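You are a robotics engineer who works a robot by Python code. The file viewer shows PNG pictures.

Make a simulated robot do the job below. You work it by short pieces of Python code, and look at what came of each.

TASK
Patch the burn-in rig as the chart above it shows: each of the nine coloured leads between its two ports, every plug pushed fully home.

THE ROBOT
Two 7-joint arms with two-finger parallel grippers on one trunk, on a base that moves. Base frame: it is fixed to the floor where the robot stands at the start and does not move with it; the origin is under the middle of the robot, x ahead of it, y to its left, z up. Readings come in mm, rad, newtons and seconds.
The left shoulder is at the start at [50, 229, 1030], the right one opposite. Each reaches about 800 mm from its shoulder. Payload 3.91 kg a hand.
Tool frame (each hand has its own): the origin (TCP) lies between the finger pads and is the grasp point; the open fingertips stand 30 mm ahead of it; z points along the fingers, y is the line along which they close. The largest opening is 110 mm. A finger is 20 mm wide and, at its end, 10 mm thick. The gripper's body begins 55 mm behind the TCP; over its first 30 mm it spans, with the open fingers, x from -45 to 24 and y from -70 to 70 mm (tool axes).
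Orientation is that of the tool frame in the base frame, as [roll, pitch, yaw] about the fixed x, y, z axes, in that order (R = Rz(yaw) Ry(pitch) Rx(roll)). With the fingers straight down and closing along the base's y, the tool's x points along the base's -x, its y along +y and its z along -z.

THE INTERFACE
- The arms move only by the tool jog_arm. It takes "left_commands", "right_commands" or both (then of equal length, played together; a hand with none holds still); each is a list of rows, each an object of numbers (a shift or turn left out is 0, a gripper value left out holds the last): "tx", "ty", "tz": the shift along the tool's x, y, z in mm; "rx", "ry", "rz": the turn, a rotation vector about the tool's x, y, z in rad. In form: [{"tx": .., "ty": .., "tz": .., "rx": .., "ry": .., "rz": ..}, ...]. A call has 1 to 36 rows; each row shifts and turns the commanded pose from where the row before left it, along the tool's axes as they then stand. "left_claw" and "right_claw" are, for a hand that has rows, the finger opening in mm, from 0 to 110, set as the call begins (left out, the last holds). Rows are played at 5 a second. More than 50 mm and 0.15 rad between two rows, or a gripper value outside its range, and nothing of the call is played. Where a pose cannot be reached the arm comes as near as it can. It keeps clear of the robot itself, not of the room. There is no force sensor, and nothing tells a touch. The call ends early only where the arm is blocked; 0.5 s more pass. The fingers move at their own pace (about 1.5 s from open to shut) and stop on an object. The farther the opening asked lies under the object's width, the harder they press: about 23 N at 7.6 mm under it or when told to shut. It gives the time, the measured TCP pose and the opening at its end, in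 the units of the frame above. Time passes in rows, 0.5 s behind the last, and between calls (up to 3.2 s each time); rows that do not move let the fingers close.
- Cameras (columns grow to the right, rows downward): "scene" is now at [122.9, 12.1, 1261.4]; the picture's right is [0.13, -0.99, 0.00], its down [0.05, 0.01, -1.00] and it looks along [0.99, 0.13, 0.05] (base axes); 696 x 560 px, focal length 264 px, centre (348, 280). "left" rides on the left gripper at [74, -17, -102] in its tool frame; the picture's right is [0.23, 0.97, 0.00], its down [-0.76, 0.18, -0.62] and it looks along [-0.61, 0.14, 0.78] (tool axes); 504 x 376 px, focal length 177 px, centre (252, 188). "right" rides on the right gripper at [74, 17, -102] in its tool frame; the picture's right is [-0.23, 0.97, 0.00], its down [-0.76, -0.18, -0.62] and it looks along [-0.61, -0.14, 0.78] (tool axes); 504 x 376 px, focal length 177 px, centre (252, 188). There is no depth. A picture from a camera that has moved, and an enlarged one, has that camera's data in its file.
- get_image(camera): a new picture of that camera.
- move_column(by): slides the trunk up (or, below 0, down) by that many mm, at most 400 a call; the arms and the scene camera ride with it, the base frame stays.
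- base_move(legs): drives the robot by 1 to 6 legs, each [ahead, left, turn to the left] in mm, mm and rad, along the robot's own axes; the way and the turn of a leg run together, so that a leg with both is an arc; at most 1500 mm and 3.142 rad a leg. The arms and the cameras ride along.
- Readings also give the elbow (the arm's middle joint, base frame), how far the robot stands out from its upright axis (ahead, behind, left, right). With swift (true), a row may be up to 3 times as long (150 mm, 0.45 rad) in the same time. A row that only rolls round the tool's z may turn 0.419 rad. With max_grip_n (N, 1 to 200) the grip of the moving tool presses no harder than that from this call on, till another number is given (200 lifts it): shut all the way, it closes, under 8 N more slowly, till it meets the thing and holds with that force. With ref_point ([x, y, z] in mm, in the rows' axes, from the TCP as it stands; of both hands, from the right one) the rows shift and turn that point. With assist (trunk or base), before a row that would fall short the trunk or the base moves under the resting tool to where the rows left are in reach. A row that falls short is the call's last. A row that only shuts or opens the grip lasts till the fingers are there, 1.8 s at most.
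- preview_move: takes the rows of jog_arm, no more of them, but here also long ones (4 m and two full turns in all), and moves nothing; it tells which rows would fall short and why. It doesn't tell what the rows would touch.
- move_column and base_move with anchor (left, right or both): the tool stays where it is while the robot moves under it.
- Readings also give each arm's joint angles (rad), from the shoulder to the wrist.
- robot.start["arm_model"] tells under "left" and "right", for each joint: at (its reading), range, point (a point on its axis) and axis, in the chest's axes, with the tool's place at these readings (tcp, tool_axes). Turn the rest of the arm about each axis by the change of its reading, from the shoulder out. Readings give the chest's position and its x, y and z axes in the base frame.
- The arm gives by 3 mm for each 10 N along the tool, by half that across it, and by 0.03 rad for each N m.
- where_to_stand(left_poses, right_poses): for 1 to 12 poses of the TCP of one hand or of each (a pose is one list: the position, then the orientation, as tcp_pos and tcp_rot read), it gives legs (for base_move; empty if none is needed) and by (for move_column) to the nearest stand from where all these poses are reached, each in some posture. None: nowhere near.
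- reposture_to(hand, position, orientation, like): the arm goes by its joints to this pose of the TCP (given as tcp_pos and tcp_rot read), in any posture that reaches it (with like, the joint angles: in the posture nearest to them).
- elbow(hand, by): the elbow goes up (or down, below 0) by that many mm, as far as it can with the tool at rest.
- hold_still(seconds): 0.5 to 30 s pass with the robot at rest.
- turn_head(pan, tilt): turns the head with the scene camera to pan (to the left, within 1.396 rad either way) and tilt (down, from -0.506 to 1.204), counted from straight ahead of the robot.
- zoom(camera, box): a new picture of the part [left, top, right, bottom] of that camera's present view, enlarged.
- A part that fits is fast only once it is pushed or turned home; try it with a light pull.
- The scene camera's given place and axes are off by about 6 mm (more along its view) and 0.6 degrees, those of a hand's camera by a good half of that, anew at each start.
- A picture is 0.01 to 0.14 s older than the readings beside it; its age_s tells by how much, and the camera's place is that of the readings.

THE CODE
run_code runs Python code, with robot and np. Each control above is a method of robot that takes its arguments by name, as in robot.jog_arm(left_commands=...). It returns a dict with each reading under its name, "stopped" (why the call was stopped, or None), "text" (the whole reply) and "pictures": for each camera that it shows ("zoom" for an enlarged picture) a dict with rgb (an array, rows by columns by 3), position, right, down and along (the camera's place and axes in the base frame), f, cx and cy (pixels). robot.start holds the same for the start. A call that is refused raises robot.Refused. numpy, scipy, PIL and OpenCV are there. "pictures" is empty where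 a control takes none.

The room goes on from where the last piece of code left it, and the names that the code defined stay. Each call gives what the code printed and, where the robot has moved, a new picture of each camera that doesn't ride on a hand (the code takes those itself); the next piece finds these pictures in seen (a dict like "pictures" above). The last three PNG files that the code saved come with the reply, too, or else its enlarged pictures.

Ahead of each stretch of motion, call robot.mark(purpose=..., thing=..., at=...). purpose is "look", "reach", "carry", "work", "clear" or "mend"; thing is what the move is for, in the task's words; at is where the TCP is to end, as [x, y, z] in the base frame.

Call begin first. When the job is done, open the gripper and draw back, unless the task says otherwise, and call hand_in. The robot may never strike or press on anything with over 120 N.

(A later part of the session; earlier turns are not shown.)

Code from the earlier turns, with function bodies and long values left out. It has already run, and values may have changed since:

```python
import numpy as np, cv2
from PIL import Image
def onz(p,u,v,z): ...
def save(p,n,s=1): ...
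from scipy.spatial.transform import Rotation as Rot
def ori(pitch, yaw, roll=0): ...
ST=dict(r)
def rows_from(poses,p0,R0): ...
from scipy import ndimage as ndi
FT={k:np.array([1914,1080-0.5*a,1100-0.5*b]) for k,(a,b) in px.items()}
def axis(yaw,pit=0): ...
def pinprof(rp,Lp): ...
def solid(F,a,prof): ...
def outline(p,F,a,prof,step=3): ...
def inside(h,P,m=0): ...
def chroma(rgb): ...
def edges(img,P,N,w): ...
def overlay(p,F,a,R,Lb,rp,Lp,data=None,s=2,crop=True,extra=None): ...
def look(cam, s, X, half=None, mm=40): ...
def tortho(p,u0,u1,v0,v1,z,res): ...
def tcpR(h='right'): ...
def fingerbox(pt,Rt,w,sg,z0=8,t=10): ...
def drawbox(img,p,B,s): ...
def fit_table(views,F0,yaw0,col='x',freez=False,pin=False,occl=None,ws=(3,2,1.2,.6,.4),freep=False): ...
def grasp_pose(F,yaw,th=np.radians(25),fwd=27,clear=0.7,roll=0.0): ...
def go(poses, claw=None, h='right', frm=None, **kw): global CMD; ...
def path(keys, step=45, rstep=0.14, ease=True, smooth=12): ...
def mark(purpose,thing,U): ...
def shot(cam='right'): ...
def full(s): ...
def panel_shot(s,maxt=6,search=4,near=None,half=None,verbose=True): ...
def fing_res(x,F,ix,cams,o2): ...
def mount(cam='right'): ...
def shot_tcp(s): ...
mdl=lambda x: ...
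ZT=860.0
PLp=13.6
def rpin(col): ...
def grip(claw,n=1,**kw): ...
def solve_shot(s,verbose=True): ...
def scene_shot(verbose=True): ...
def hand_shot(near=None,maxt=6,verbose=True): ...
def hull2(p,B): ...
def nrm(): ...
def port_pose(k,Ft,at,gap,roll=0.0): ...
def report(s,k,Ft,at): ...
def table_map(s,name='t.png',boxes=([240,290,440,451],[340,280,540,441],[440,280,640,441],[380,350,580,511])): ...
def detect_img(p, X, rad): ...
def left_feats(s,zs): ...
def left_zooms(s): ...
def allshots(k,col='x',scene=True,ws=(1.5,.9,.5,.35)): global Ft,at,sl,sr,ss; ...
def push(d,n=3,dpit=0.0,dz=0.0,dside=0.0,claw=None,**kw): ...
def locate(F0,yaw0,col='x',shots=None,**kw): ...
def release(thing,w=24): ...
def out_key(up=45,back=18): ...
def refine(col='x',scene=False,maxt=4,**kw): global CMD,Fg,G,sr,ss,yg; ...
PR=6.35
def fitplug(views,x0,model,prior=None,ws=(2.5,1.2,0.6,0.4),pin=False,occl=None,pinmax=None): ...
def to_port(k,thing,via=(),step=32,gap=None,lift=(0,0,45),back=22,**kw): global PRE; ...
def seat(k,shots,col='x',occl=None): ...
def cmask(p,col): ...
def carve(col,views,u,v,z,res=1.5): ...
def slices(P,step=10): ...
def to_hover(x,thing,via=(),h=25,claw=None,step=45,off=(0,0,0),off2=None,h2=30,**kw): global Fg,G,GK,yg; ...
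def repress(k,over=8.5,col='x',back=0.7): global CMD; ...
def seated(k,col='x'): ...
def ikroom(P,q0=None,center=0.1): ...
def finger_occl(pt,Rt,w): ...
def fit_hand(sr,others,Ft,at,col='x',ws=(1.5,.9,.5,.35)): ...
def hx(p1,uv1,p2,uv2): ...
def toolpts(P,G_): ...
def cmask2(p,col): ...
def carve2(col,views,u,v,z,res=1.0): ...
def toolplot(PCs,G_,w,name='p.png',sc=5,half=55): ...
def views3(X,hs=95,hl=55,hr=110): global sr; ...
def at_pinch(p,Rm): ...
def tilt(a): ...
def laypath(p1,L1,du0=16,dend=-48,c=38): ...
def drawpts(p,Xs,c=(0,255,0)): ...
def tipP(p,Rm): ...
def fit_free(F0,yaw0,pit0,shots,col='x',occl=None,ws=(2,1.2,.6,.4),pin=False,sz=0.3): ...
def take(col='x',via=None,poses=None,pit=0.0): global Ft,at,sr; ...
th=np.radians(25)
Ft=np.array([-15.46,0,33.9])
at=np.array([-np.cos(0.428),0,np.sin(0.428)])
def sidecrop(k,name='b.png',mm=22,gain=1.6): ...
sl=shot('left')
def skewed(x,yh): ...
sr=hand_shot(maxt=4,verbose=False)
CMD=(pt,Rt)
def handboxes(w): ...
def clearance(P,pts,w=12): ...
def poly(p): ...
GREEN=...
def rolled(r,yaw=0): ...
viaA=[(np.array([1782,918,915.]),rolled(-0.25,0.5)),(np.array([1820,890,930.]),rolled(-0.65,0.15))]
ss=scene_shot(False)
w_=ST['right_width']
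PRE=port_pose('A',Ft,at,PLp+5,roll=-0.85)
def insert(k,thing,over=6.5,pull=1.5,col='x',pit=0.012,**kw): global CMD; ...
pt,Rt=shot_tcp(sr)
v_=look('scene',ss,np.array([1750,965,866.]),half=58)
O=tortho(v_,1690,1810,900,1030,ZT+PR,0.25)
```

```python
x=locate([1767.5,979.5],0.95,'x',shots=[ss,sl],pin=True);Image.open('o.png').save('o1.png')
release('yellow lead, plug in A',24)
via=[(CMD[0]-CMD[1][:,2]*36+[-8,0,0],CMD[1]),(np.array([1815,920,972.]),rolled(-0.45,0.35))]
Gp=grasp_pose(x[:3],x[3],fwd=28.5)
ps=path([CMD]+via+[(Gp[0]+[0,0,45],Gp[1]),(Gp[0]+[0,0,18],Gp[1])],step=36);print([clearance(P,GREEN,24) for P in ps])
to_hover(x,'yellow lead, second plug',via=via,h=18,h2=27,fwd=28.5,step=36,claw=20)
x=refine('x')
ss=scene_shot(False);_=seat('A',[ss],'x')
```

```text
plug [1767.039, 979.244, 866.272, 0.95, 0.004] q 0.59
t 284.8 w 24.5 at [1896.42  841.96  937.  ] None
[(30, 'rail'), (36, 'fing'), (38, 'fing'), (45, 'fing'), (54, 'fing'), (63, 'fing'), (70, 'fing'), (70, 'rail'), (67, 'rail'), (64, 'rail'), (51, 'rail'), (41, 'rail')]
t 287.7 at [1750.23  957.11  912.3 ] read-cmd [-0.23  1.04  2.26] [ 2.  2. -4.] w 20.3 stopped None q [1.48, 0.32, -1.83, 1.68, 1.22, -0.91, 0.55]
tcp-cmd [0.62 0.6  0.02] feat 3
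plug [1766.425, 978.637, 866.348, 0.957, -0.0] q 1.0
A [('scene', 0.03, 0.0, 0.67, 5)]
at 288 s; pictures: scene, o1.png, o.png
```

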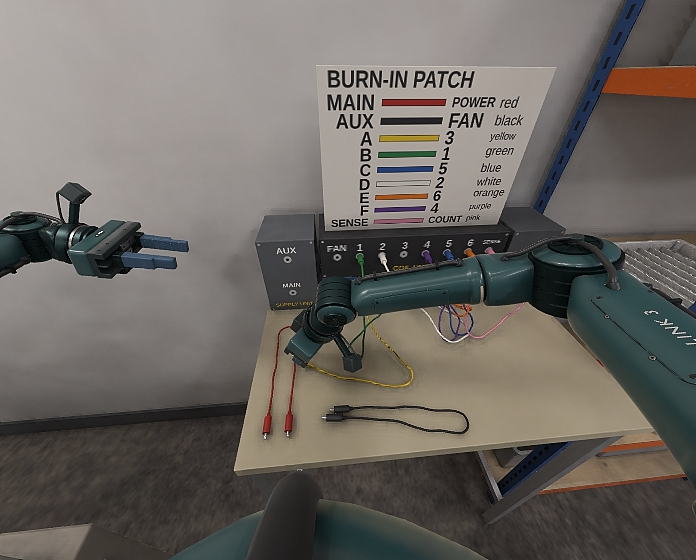

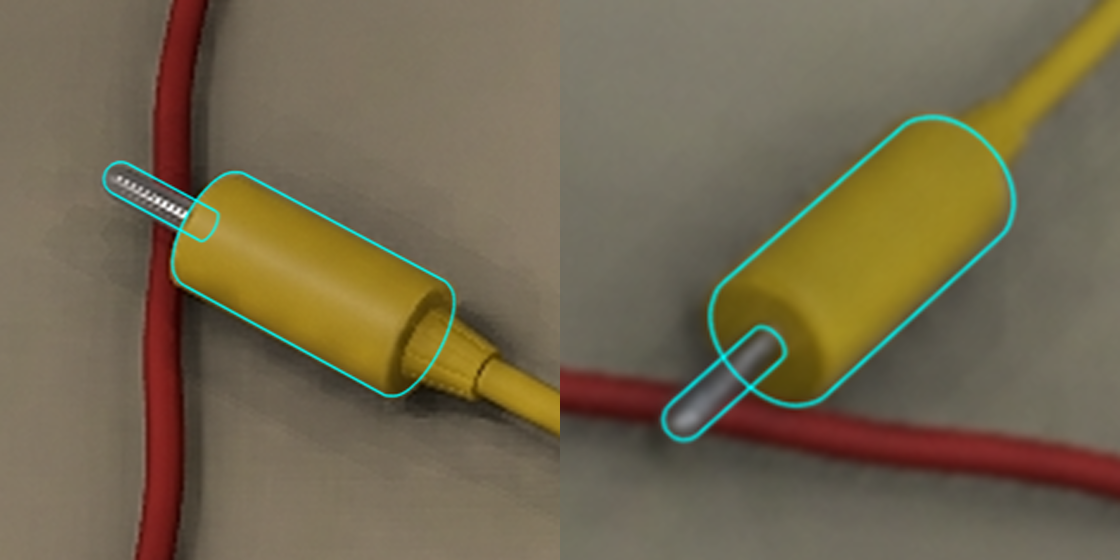

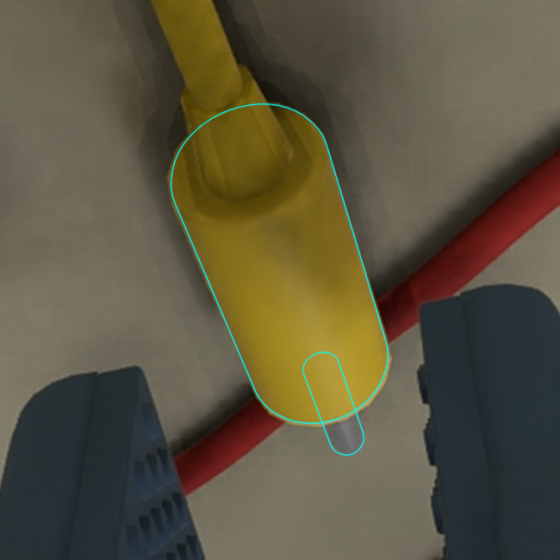

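```python
take('x')
w_=ST['right_width'];assert 10.8<w_<12.4,w_
to_port('n3','yellow lead, plug to 3',via=[(np.array([1740,938,945.]),ori(th,0.8)),(np.array([1728,868,1020.]),ori(th,0.4)),(np.array([1755,770,1048.]),ori(th,0.1)),(np.array([1815,724,1050.]),ori(th,0.0))],lift=None,step=27,back=20)
allshots('n3')
save(look('scene',ss,np.array([1780,800,900.]),half=150),'b.png',1.8)
```

```text
t 288.6 at [1750.74  955.44  891.5 ] read-cmd [ 0.73  0.09 -0.61] [-4.  3. -4.] w 20.3 stopped None q [1.45, 0.31, -1.84, 1.66, 1.2, -0.9, 0.54]
t 289.2 w 11.8 at [1750.85  955.24  892.5 ] None
tcp-G [0.67 0.47 0.71] expected [-14.16   0.    35.62] in hand [-15.61   0.03  36.32] [-0.91, 0.002, 0.414] q 1.0 [(0, 0, 58)]
t 292.9 at [1878.21  716.81 1047.8 ] read-cmd [ 0.98 -0.89  1.48] [-5.  2. -3.] w 11.8 stopped None q [1.73, 0.69, -1.73, 1.54, 1.36, -1.25, 0.92]
in hand [-15.65  -0.03  36.98] [-0.91, 0.001, 0.414] q 0.66 [(0, 0, 59), (1, 0, 5), (2, 0, 50), (2, 1, 42)] feat 18 2 tcp-cmd [ 0.3  -0.94  0.45]
n3 tip depth -4.37 side -1.25 up -0.10 | face gap 17.97 | yaw -0.003 pitch 0.001
at 293 s; pictures: scene, o2.png, o.png, b.png
```

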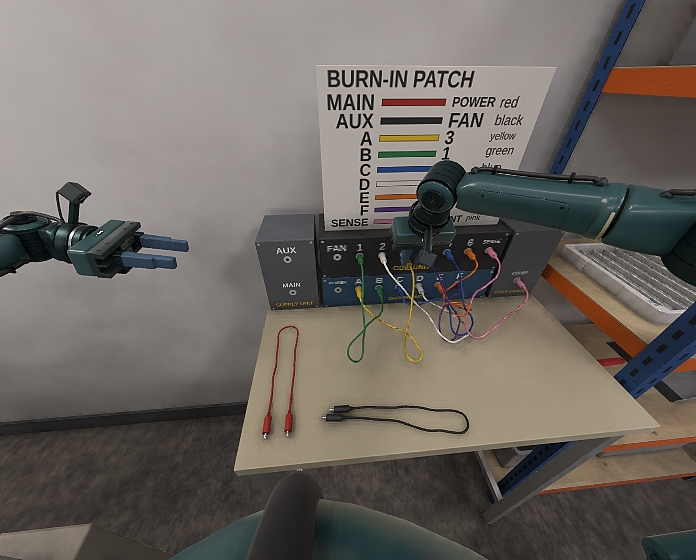

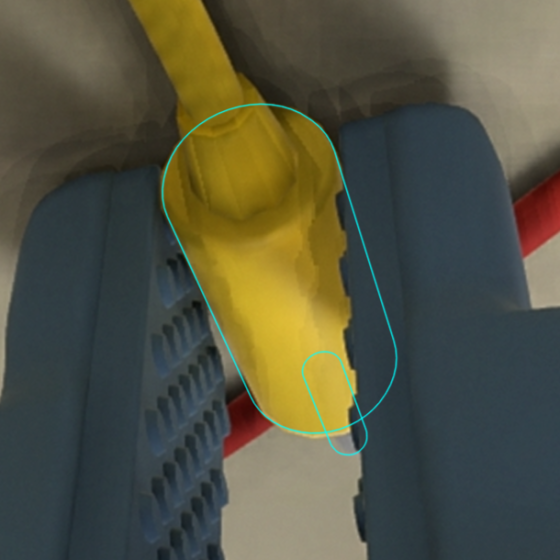

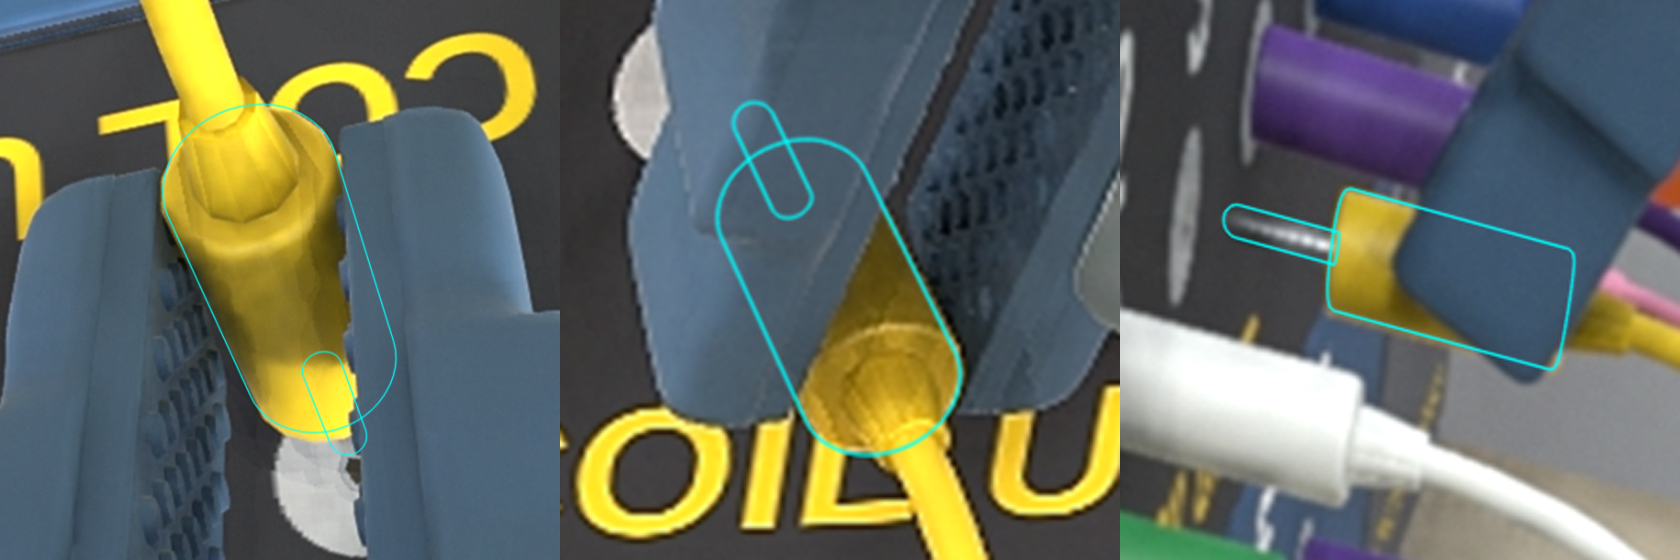

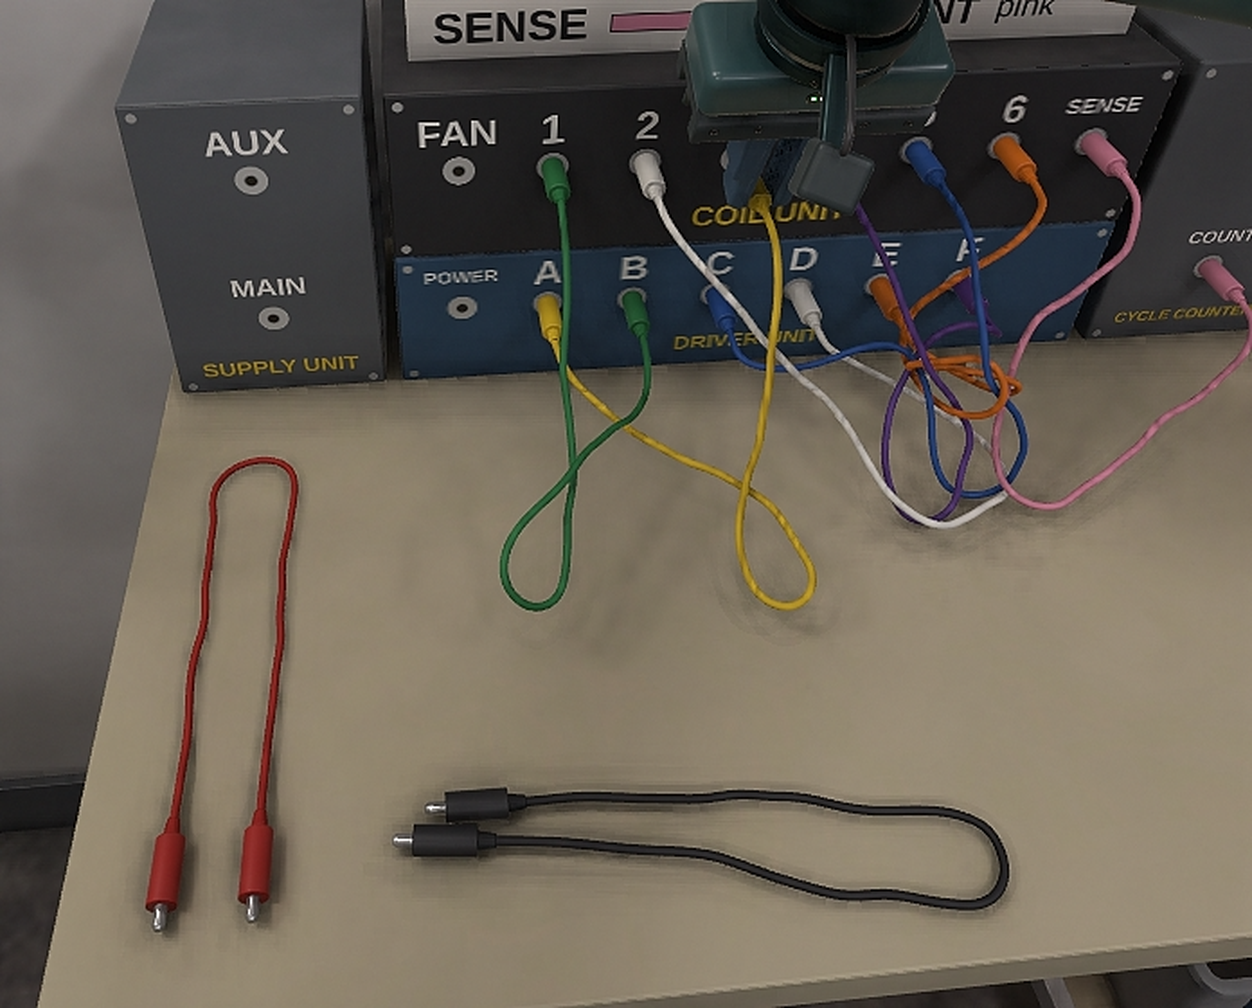

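```python
Ft=Ft-0.35*np.array([0.41,0,0.91])
insert('n3','yellow lead, plug in 3',over=7.5)
pt,Rt=shot_tcp(sr);_=seat('n3',[sr,sl],'x',occl=finger_occl(pt,Rt,sr['w']));sidecrop('n3',gain=1.2);_=seat('A',[ss,sl]);Image.open('o.png').save('o1.png')
xr1=locate([1614,986],np.pi,'red',shots=[ss],pin=True);Image.open('o.png').save('o2.png');xr2=locate([1614,1024],np.pi,'red',shots=[ss],pin=True)
Image.fromarray(np.hstack([np.array(Image.open(n)) for n in('o2.png','o.png')])).save('o2.png');Image.open('o1.png').save('o3.png');Image.open('b.png').save('b2.png')
```

```text
t 294.8 at [1896.34  718.39 1046.7 ] read-cmd [2.31 0.77 0.13] [ 1.  0. -5.] w 11.8 stopped None q [1.71, 0.65, -1.71, 1.45, 1.37, -1.24, 0.87]
in hand [-15.51   0.09  35.49] [-0.913, 0.0, 0.408] q 0.93 [(0, 0, 59), (1, 0, 4), (2, 0, 46)] feat 20 6 tcp-cmd [ 1.73  0.05 -0.33]
n3 tip depth 13.13 side 0.07 up 0.76 | face gap 0.47 | yaw -0.003 pitch 0.007
n3 [('right', 0.02, 0.01, 1.0, 59), ('left', 0.25, -0.023, 0.79, 47)]
A [('scene', -0.29, -0.002, 0.79, 86), ('left', 0.13, -0.009, 0.46, 96)]
plug [1614.572, 986.115, 866.358, 3.142, -0.0] q 0.96
plug [1614.858, 1023.943, 866.343, 3.141, -0.001] q 0.96
at 295 s; pictures: scene, o2.png, o3.png, b2.png
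```

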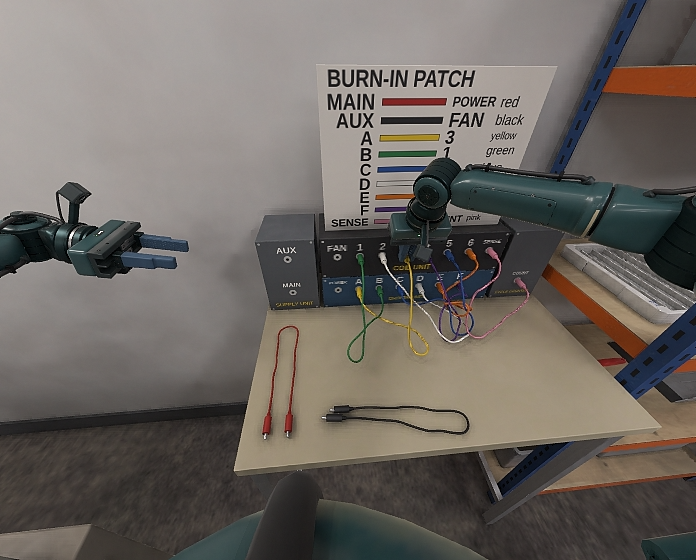

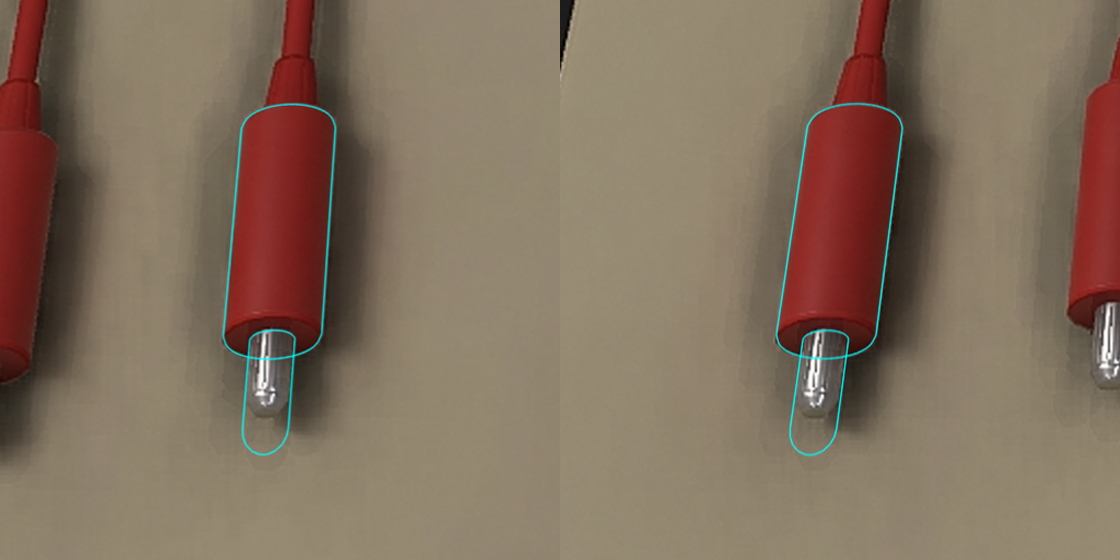

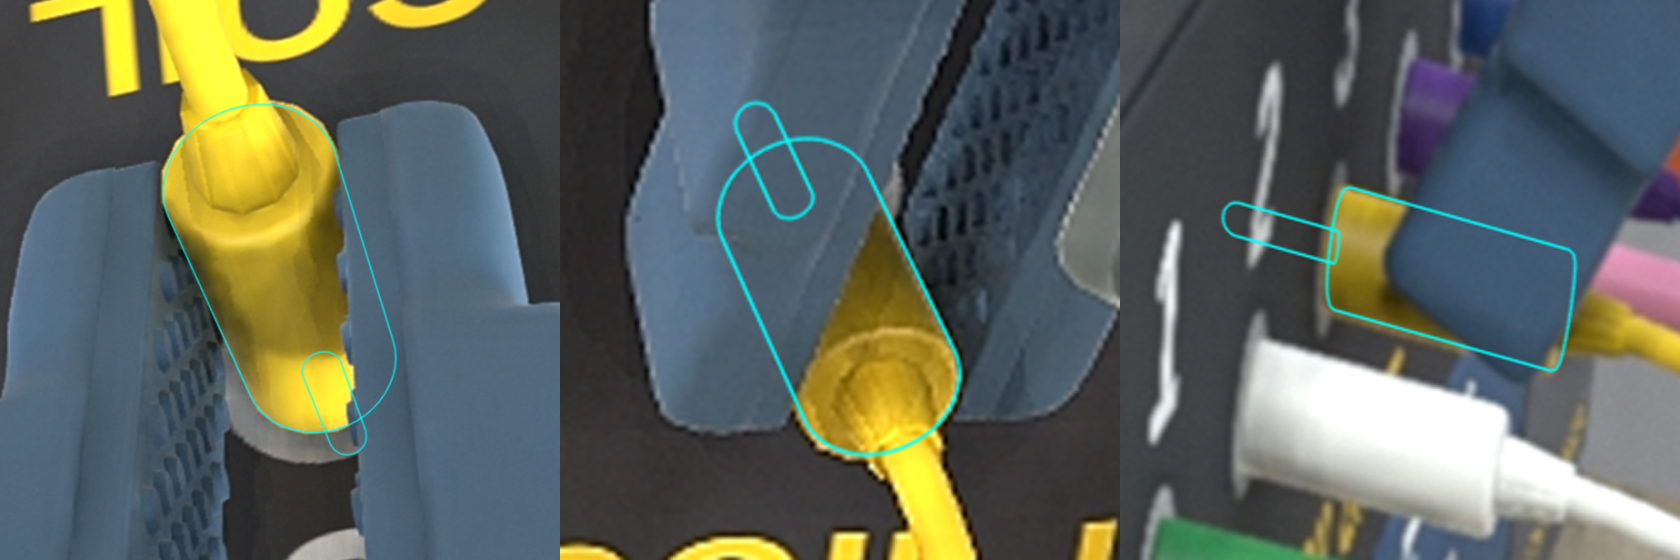

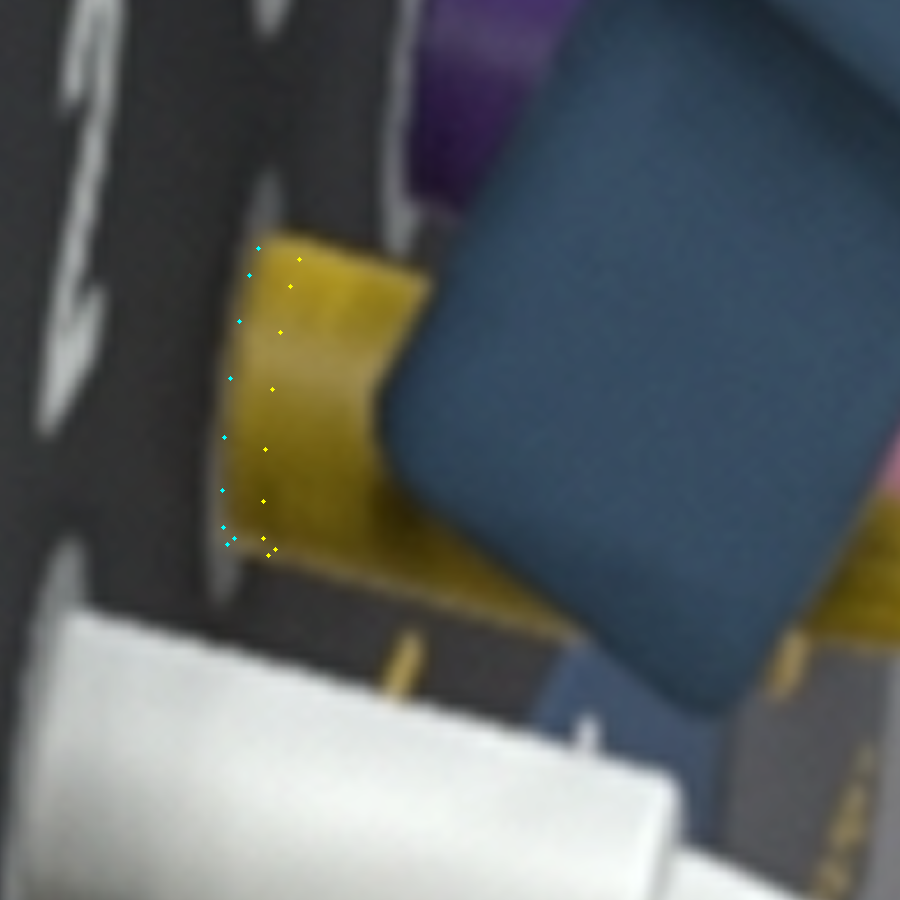

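```python
PLp=9.5
def rpin(col): return 2.7 if col in('red','black') else 1.7
xr1=locate([1614.6,986],np.pi,'red',shots=[ss],pin=True);xr1[3]%=2*np.pi;Image.open('o.png').save('o1.png')
via=[out_key(32,22),(np.array([1790,790,1068.]),ori(th,0.8)),(np.array([1715,880,1045.]),ori(th,1.7)),(np.array([1660,960,992.]),ori(th,2.6))]
Gp=grasp_pose(xr1[:3],xr1[3],fwd=28)
ps=path([CMD]+via+[(Gp[0]+[0,0,44],Gp[1]),(Gp[0]+[0,0,16],Gp[1])]);q=None
for P in ps[::3]+[Gp]:
    q,e,m,el,wr=ikroom(P,q);print(P[0].round(),clearance(P,GREEN,24),q.round(2),e,m,el,wr)
t=robot.preview_move(right_commands=rows_from(ps+[Gp],*CMD))['text'];print(t)
if 'every row is in reach' in t:
    release('yellow lead, plug in 3',24)
    to_hover(xr1,'red lead, right-hand plug',via=via,h=16,h2=28,fwd=28)
    x=refine('red')
    ss=scene_shot(False);_=seat('n3',[ss])
```

```text
plug [1614.682, 986.096, 866.358, 3.142, 0.001] q 0.97
[1881.  718. 1065.] (85, 'tip') [ 1.71  0.69 -1.64  1.53  1.35 -1.32  0.88] 0.0 0.69 [1587.  509. 1229.] [1803.  718. 1238.]
[1834.  751. 1074.] (62, 'tip') [ 1.69  0.77 -1.56  1.73  1.42 -1.29  0.62] 0.0 0.72 [1572.  489. 1223.] [1760.  723. 1246.]
[1791.  789. 1068.] (63, 'tip') [ 1.63  0.8  -1.5   1.84  1.52 -1.24  0.27] 0.0 0.68 [1568.  483. 1211.] [1735.  732. 1240.]
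[1756.  830. 1058.] (64, 'tip') [ 1.57  0.74 -1.46  1.86  1.64 -1.24 -0.09] 0.0 0.66 [1579.  496. 1198.] [1727.  755. 1230.]
[1722.  872. 1047.] (85, 'tip') [ 1.53  0.64 -1.44  1.84  1.75 -1.28 -0.44] 0.0 0.68 [1598.  522. 1187.] [1726.  792. 1219.]
[1694.  910. 1025.] (89, 'tip') [ 1.48  0.5  -1.46  1.76  1.82 -1.35 -0.81] 0.0 0.66 [1618.  560. 1174.] [1730.  838. 1197.]
[1669.  947. 1001.] (93, 'cam') [ 1.46  0.33 -1.51  1.64  1.87 -1.42 -1.16] 0.0 0.58 [1636.  611. 1165.] [1731.  896. 1173.]
[1651.  973.  964.] (85, 'cam') [ 1.44  0.15 -1.6   1.49  1.88 -1.5  -1.55] 0.0 0.51 [1644.  664. 1155.] [1729.  952. 1136.]
[1643.  986.  908.] (76, 'rail') [ 1.36  0.03 -1.68  1.36  1.81 -1.52 -1.83] 0.0 0.43 [1640.  701. 1129.] [1723.  986. 1080.]
[1643.  986.  892.] (71, 'rail') [ 1.33  0.03 -1.68  1.33  1.78 -1.51 -1.85] 0.0 0.43 [1638.  703. 1119.] [1723.  986. 1064.]
every row is in reach
t 295.5 w 23.6 at [1892.72  718.66 1047.1 ] None
t 300.9 at [1640.33  987.33  911.2 ] read-cmd [-2.35  1.23  3.08] [ 6.  7. -1.] w 23.6 stopped None q [1.35, 0.03, -1.66, 1.35, 1.81, -1.53, -1.84]
tcp-cmd [-0.75 -0.8   1.75] feat 0
plug [1615.558, 983.931, 866.356, 3.144, -0.0] q 0.98
n3 [('scene', -0.17, 0.012, 0.84, 90)]
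at 301 s; pictures: scene, o1.png, o.png
```

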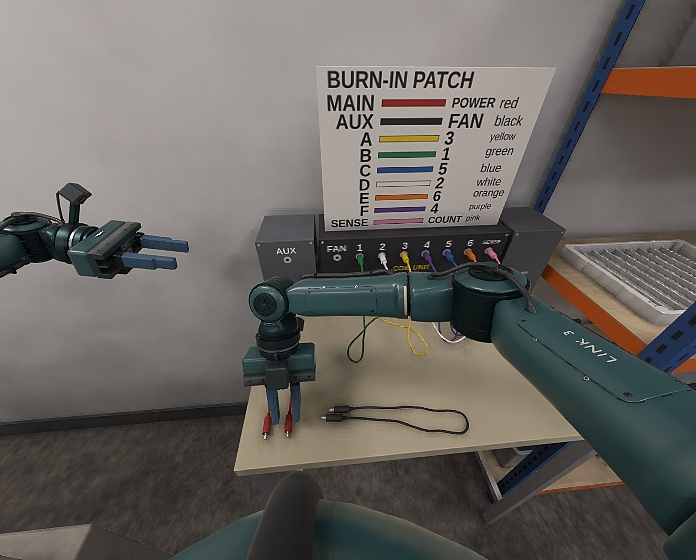

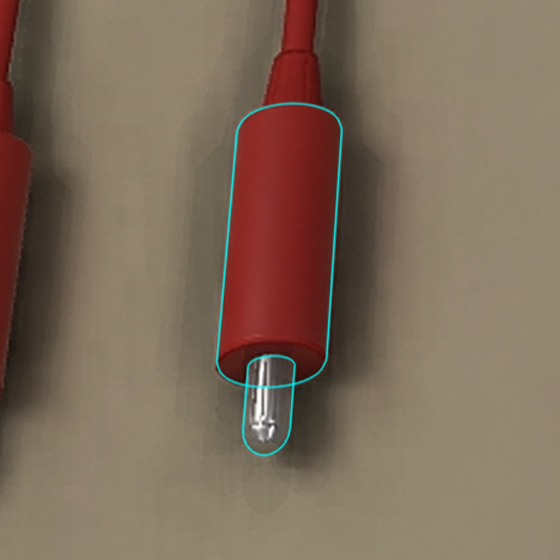

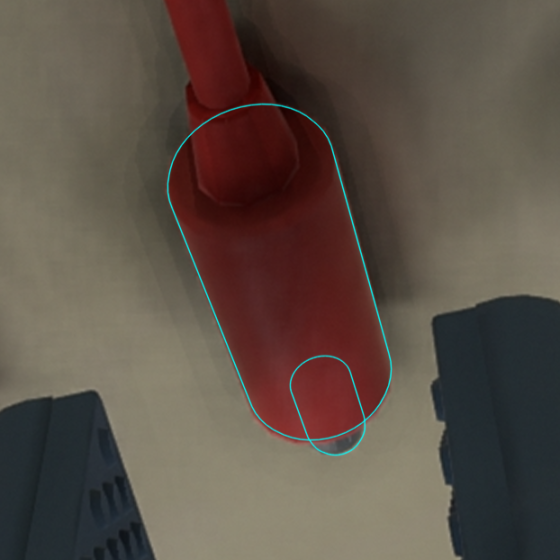

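```python
take('red')
w_=ST['right_width'];assert 10.8<w_<12.4,w_
to_port('MAIN','red lead, plug to MAIN',via=[(np.array([1652,990,925.]),ori(th,2.75)),(np.array([1695,1000,955.]),ori(th,1.85)),(np.array([1762,1000,958.]),ori(th,0.85)),(np.array([1828,994,950.]),ori(th,0.15))],lift=None,step=26,back=20)
allshots('MAIN','red')
save(look('scene',ss,np.array([1780,950,900.]),half=130),'b.png',1.8)
```

```text
t 301.9 at [1643.22  986.12  893.  ] read-cmd [-0.34  2.13  0.88] [ 3. -0. -1.] w 23.6 stopped None q [1.32, 0.02, -1.68, 1.32, 1.78, -1.51, -1.86]
t 302.7 w 11.3 at [1642.89  986.5   893.  ] None
tcp-G [-1.63  1.9  -1.01] expected [-13.48   0.    33.57] in hand [-14.44   0.04  34.47] [-0.909, 0.0, 0.417] q 1.0 [(0, 0, 55)]
t 308.1 at [1884.28  992.99  944.5 ] read-cmd [-0.64  0.91 -0.32] [-3. -1. -2.] w 11.3 stopped None q [1.46, -0.13, -1.7, 0.9, 1.16, -1.22, 1.15]
in hand [-14.72  -0.01  34.84] [-0.911, 0.001, 0.412] q 0.93 [(0, 0, 58), (1, 0, 12), (2, 0, 24), (2, 1, 20)] feat 8 4 tcp-cmd [ 0.09  1.93 -0.18]
MAIN tip depth -4.47 side 1.77 up -0.29 | face gap 13.97 | yaw -0.000 pitch 0.007
at 308 s; pictures: scene, o2.png, o.png, b.png
```

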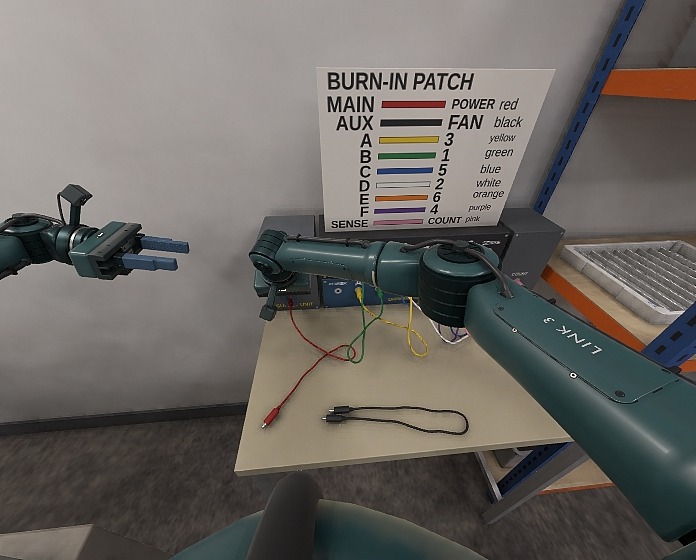

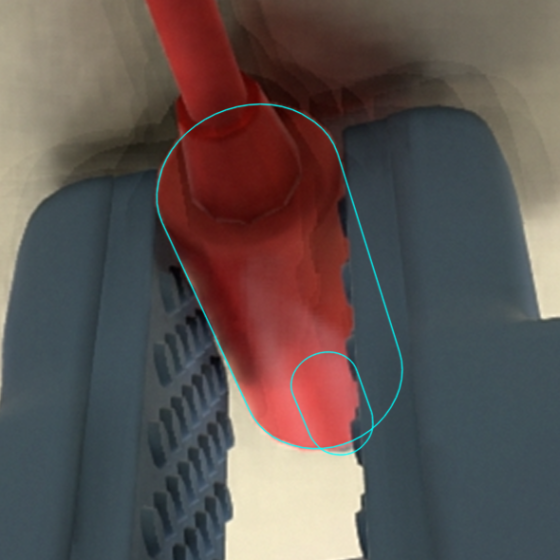

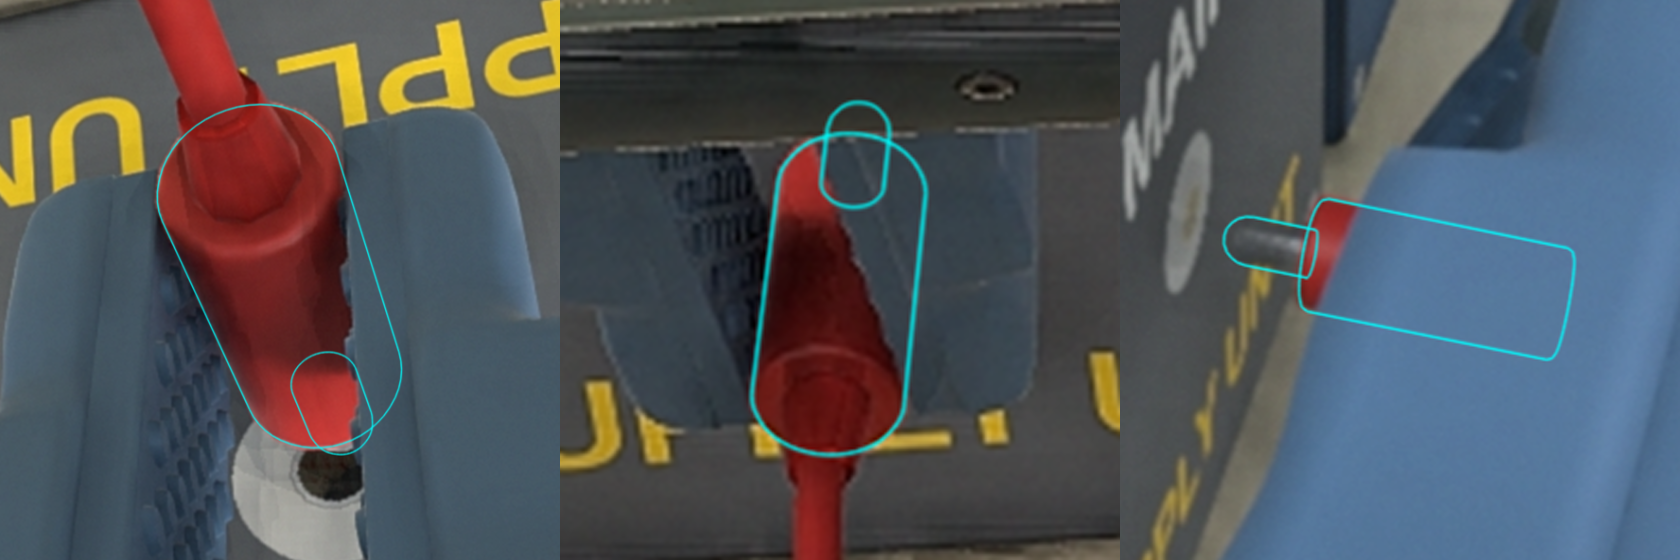

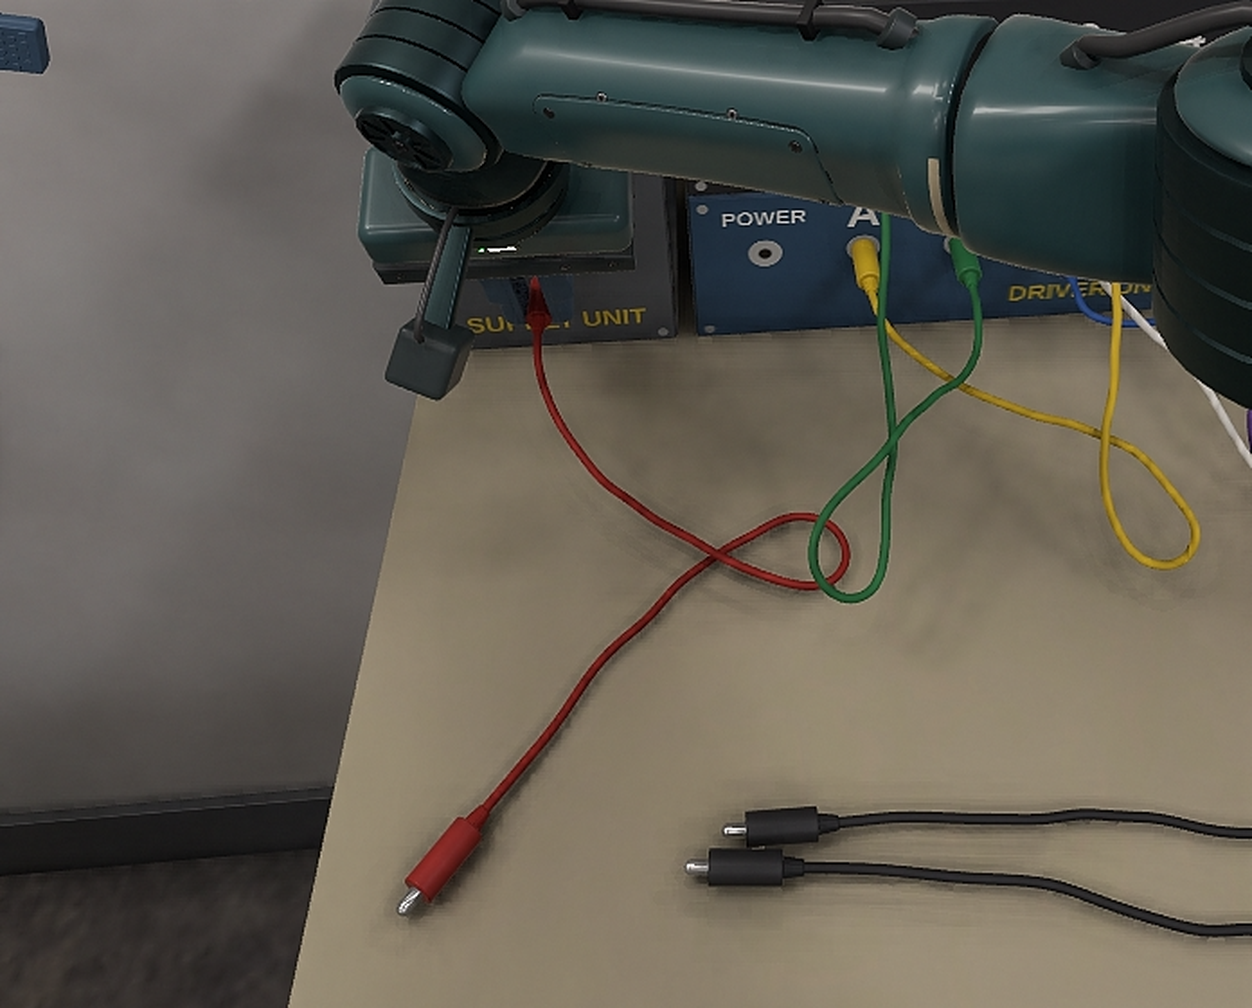

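```python
def insert(k,thing,over=6.5,pull=1.5,col='x',pit=0.012,**kw):
    global CMD
    CMD=shot_tcp(sr);mark('work',thing,port_pose(k,Ft,at,0,**kw)[0])
    g0=(FT[k]-CMD[0]-CMD[1]@Ft)@nrm();side=Rot.from_rotvec(nrm()*kw.get('roll',0)).apply(np.cross([0,0,1],nrm()))
    def P(g,pt_):
        p,Rm=port_pose(k,Ft,at,g,**kw);piv=FT[k]-nrm()*max(g-PLp,0);Q=Rot.from_rotvec(-side*pt_).as_matrix();return piv+Q@(p-piv),Q@Rm
    ps=[P(max(PLp+1.5,g0-2),0),P(PLp-1.5,0),P(PLp/2,pit*.5),P(1,pit),P(-3,pit),P(-over,pit*1.3),P(-over,pit*1.3),P(-2,pit*.5),P(pull,0)]
    go(ps);allshots(k,col)
insert('MAIN','red lead, plug in MAIN',over=7.5,col='red')
pt,Rt=shot_tcp(sr);_=seat('MAIN',[sr,ss,sl],'red',occl=finger_occl(pt,Rt,sr['w']));sidecrop('MAIN',gain=1.4)
```

```text
t 310.1 at [1898.87  990.53  945.9 ] read-cmd [ 1.22 -1.53  0.71] [ 3. -1. -1.] w 11.3 stopped None q [1.45, -0.15, -1.67, 0.81, 1.17, -1.2, 1.08]
in hand [-14.75  -0.01  34.6 ] [-0.912, 0.001, 0.409] q 0.94 [(0, 0, 58), (1, 0, 16), (2, 0, 32)] feat 9 2 tcp-cmd [ 1.5  -0.02  0.02]
MAIN tip depth 9.49 side 0.08 up 0.37 | face gap 0.01 | yaw -0.001 pitch 0.006
MAIN [('right', -0.28, 0.008, 1.0, 58), ('scene', -0.04, -0.001, 1.0, 16), ('left', -0.05, -0.001, 0.79, 32)]
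at 310 s; pictures: scene, o.png, b.png
```

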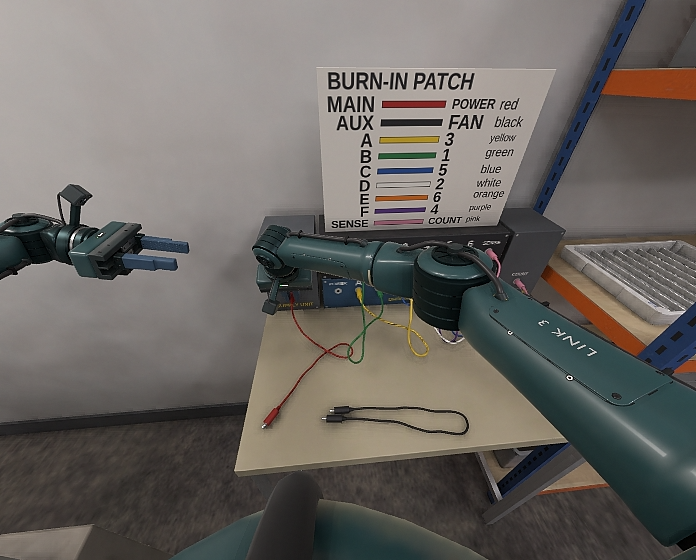

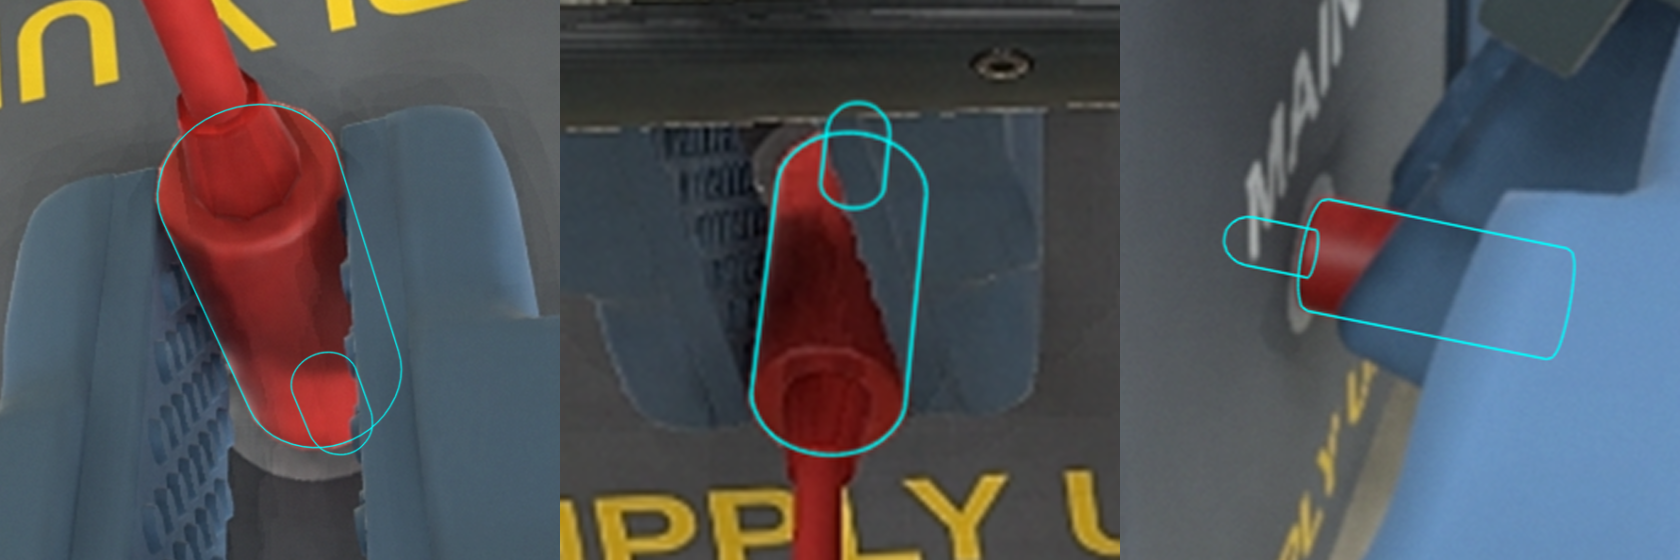

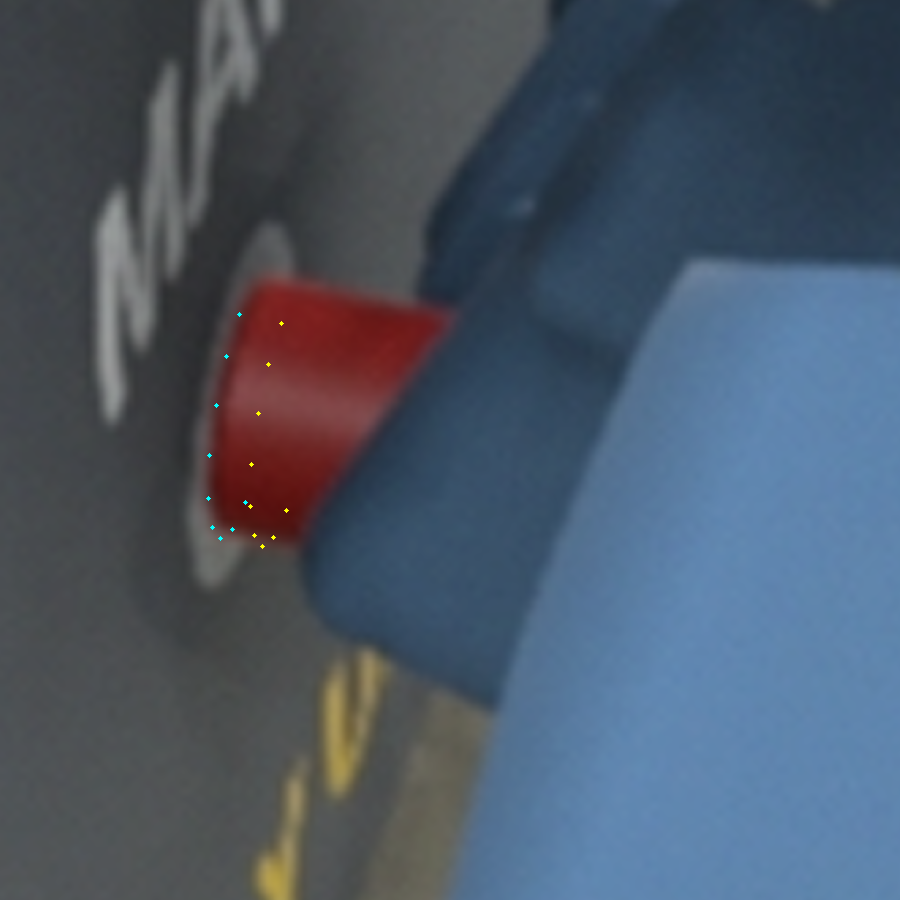

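```python
v_=look('scene',ss,np.array([1640,1015,866.]),half=58)
m=cmask(v_,'red');d=ndi.distance_transform_edt(m>0);yy,xx=np.nonzero(d>0.55*d.max());Q=np.array([onz(v_,a,b,ZT+PR)[:2] for a,b in zip(xx[::5],yy[::5])]);c=Q.mean(0);e=np.linalg.svd(Q-c,full_matrices=False)[2][0];e*=-np.sign(e[0]);print(c,e)
xr2=locate(c+e*14,np.arctan2(e[1],e[0]),'red',shots=[ss],pin=True);xr2[3]%=2*np.pi;Image.open('o.png').save('o1.png')
Gp=grasp_pose(xr2[:3],xr2[3],fwd=28)
viaP=[(Gp[0]+[10,-8,35],ori(th,xr2[3]-0.3)),(np.array([1700,985,965.]),ori(th,1.5)),(np.array([1770,930,962.]),rolled(-0.15,0.65)),(np.array([1832,894,948.]),rolled(-0.35,0.12))]
pre=port_pose('POWER',Ft,at,PLp+5,roll=-0.38)
ps=path([Gp]+viaP+[(pre[0]-nrm()*20,pre[1]),pre],step=26)+[port_pose('POWER',Ft,at,-3,roll=-0.38)]
q=None
for P in ps[::2]+ps[-1:]:
    q,e,m,el,wr=ikroom(P,q);print(P[0].round(),clearance(P,GREEN),q.round(2),e,m,el,wr)
```

```text
[1646.14 1018.64] [-0.81  0.58]
plug [1634.484, 1026.707, 866.336, 2.522, 0.001] q 0.85
[1660. 1009.  900.] (39, 'cam') [ 1.3   0.12 -1.62  1.43  1.72 -1.28 -1.21] 0.0 0.52 [1633.  673. 1113.] [1722.  958. 1072.]
[1669. 1001.  929.] (48, 'cam') [ 1.31  0.21 -1.56  1.55  1.65 -1.24 -0.89] 0.0 0.61 [1632.  647. 1120.] [1715.  936. 1101.]
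[1681.  995.  944.] (57, 'cam') [ 1.32  0.27 -1.53  1.64  1.56 -1.19 -0.58] 0.0 0.67 [1630.  629. 1124.] [1708.  919. 1116.]
[1694.  988.  958.] (75, 'cam') [ 1.34  0.31 -1.52  1.71  1.46 -1.16 -0.26] 0.0 0.71 [1629.  616. 1130.] [1699.  908. 1130.]
[1711.  976.  965.] (90, 'cam') [ 1.36  0.34 -1.52  1.77  1.32 -1.16  0.06] 0.0 0.74 [1627.  606. 1136.] [1691.  900. 1137.]
[1733.  959.  964.] (82, 'fing') [ 1.37  0.36 -1.54  1.79  1.17 -1.2   0.36] 0.0 0.72 [1627.  601. 1140.] [1687.  896. 1137.]
[1755.  941.  963.] (67, 'fing') [ 1.39  0.35 -1.57  1.78  1.04 -1.27  0.64] 0.0 0.73 [1628.  603. 1144.] [1687.  898. 1134.]
[1780.  924.  960.] (62, 'fing') [ 1.42  0.31 -1.61  1.72  0.97 -1.37  0.88] 0.0 0.64 [1633.  615. 1152.] [1697.  908. 1130.]
[1810.  907.  953.] (53, 'fing') [ 1.46  0.22 -1.68  1.57  0.96 -1.47  1.05] 0.0 0.54 [1640.  642. 1162.] [1721.  928. 1119.]
[1847.  891.  946.] (37, 'rail') [ 1.47  0.11 -1.73  1.31  0.98 -1.54  1.14] 0.0 0.47 [1643.  678. 1165.] [1764.  947. 1107.]
[1884.  886.  943.] (25, 'rail') [ 1.45  0.02 -1.71  1.05  0.99 -1.51  1.04] 0.0 0.42 [1643.  706. 1159.] [1807.  951. 1104.]
[1902.  886.  943.] (25, 'rail') [ 1.43 -0.02 -1.68  0.93  0.96 -1.48  0.97] 0.0 0.38 [1641.  718. 1154.] [1824.  951. 1104.]
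at 310 s; pictures: o.png, o1.png
```

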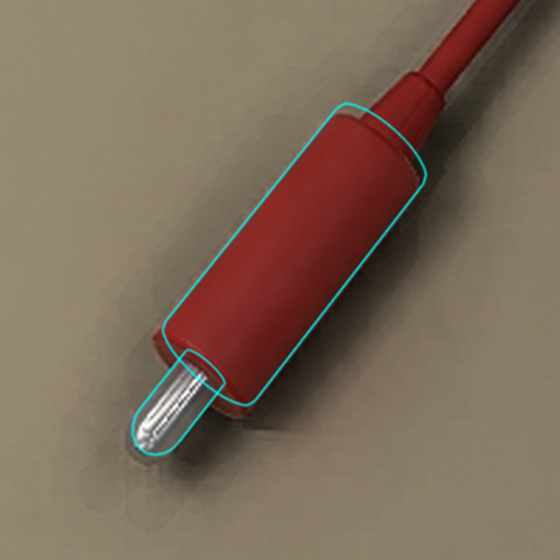

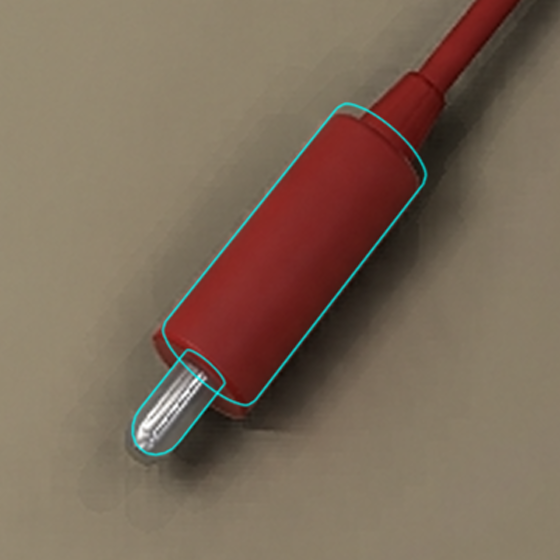

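```python
xr2[:3]+=axis(xr2[3])*1.4
release('red lead, plug in MAIN',24)
via=[out_key(32,22),(np.array([1790,1000,995.]),ori(th,0.75)),(np.array([1712,1008,985.]),ori(th,1.7))]
to_hover(xr2,'red lead, second plug',via=via,h=16,h2=28,off2=(8,0,0),fwd=28)
x=refine('red')
ss=scene_shot(False);_=seat('MAIN',[ss,sl],'red')
```

```text
t 310.7 w 24.3 at [1897.06  990.61  945.7 ] None
t 315.4 at [1656.57 1010.43  909.  ] read-cmd [ 0.43 -0.82  0.9 ] [ 5. -2. -3.] w 24.3 stopped None q [1.32, 0.11, -1.62, 1.43, 1.74, -1.3, -1.26]
tcp-cmd [-0.3  -1.6  -0.43] feat 0
plug [1634.556, 1025.598, 866.339, 2.522, -0.002] q 1.0
MAIN [('scene', -0.59, -0.0, 0.43, 36), ('left', -0.38, -0.001, 0.86, 78)]
at 315 s; pictures: scene, o.png
```

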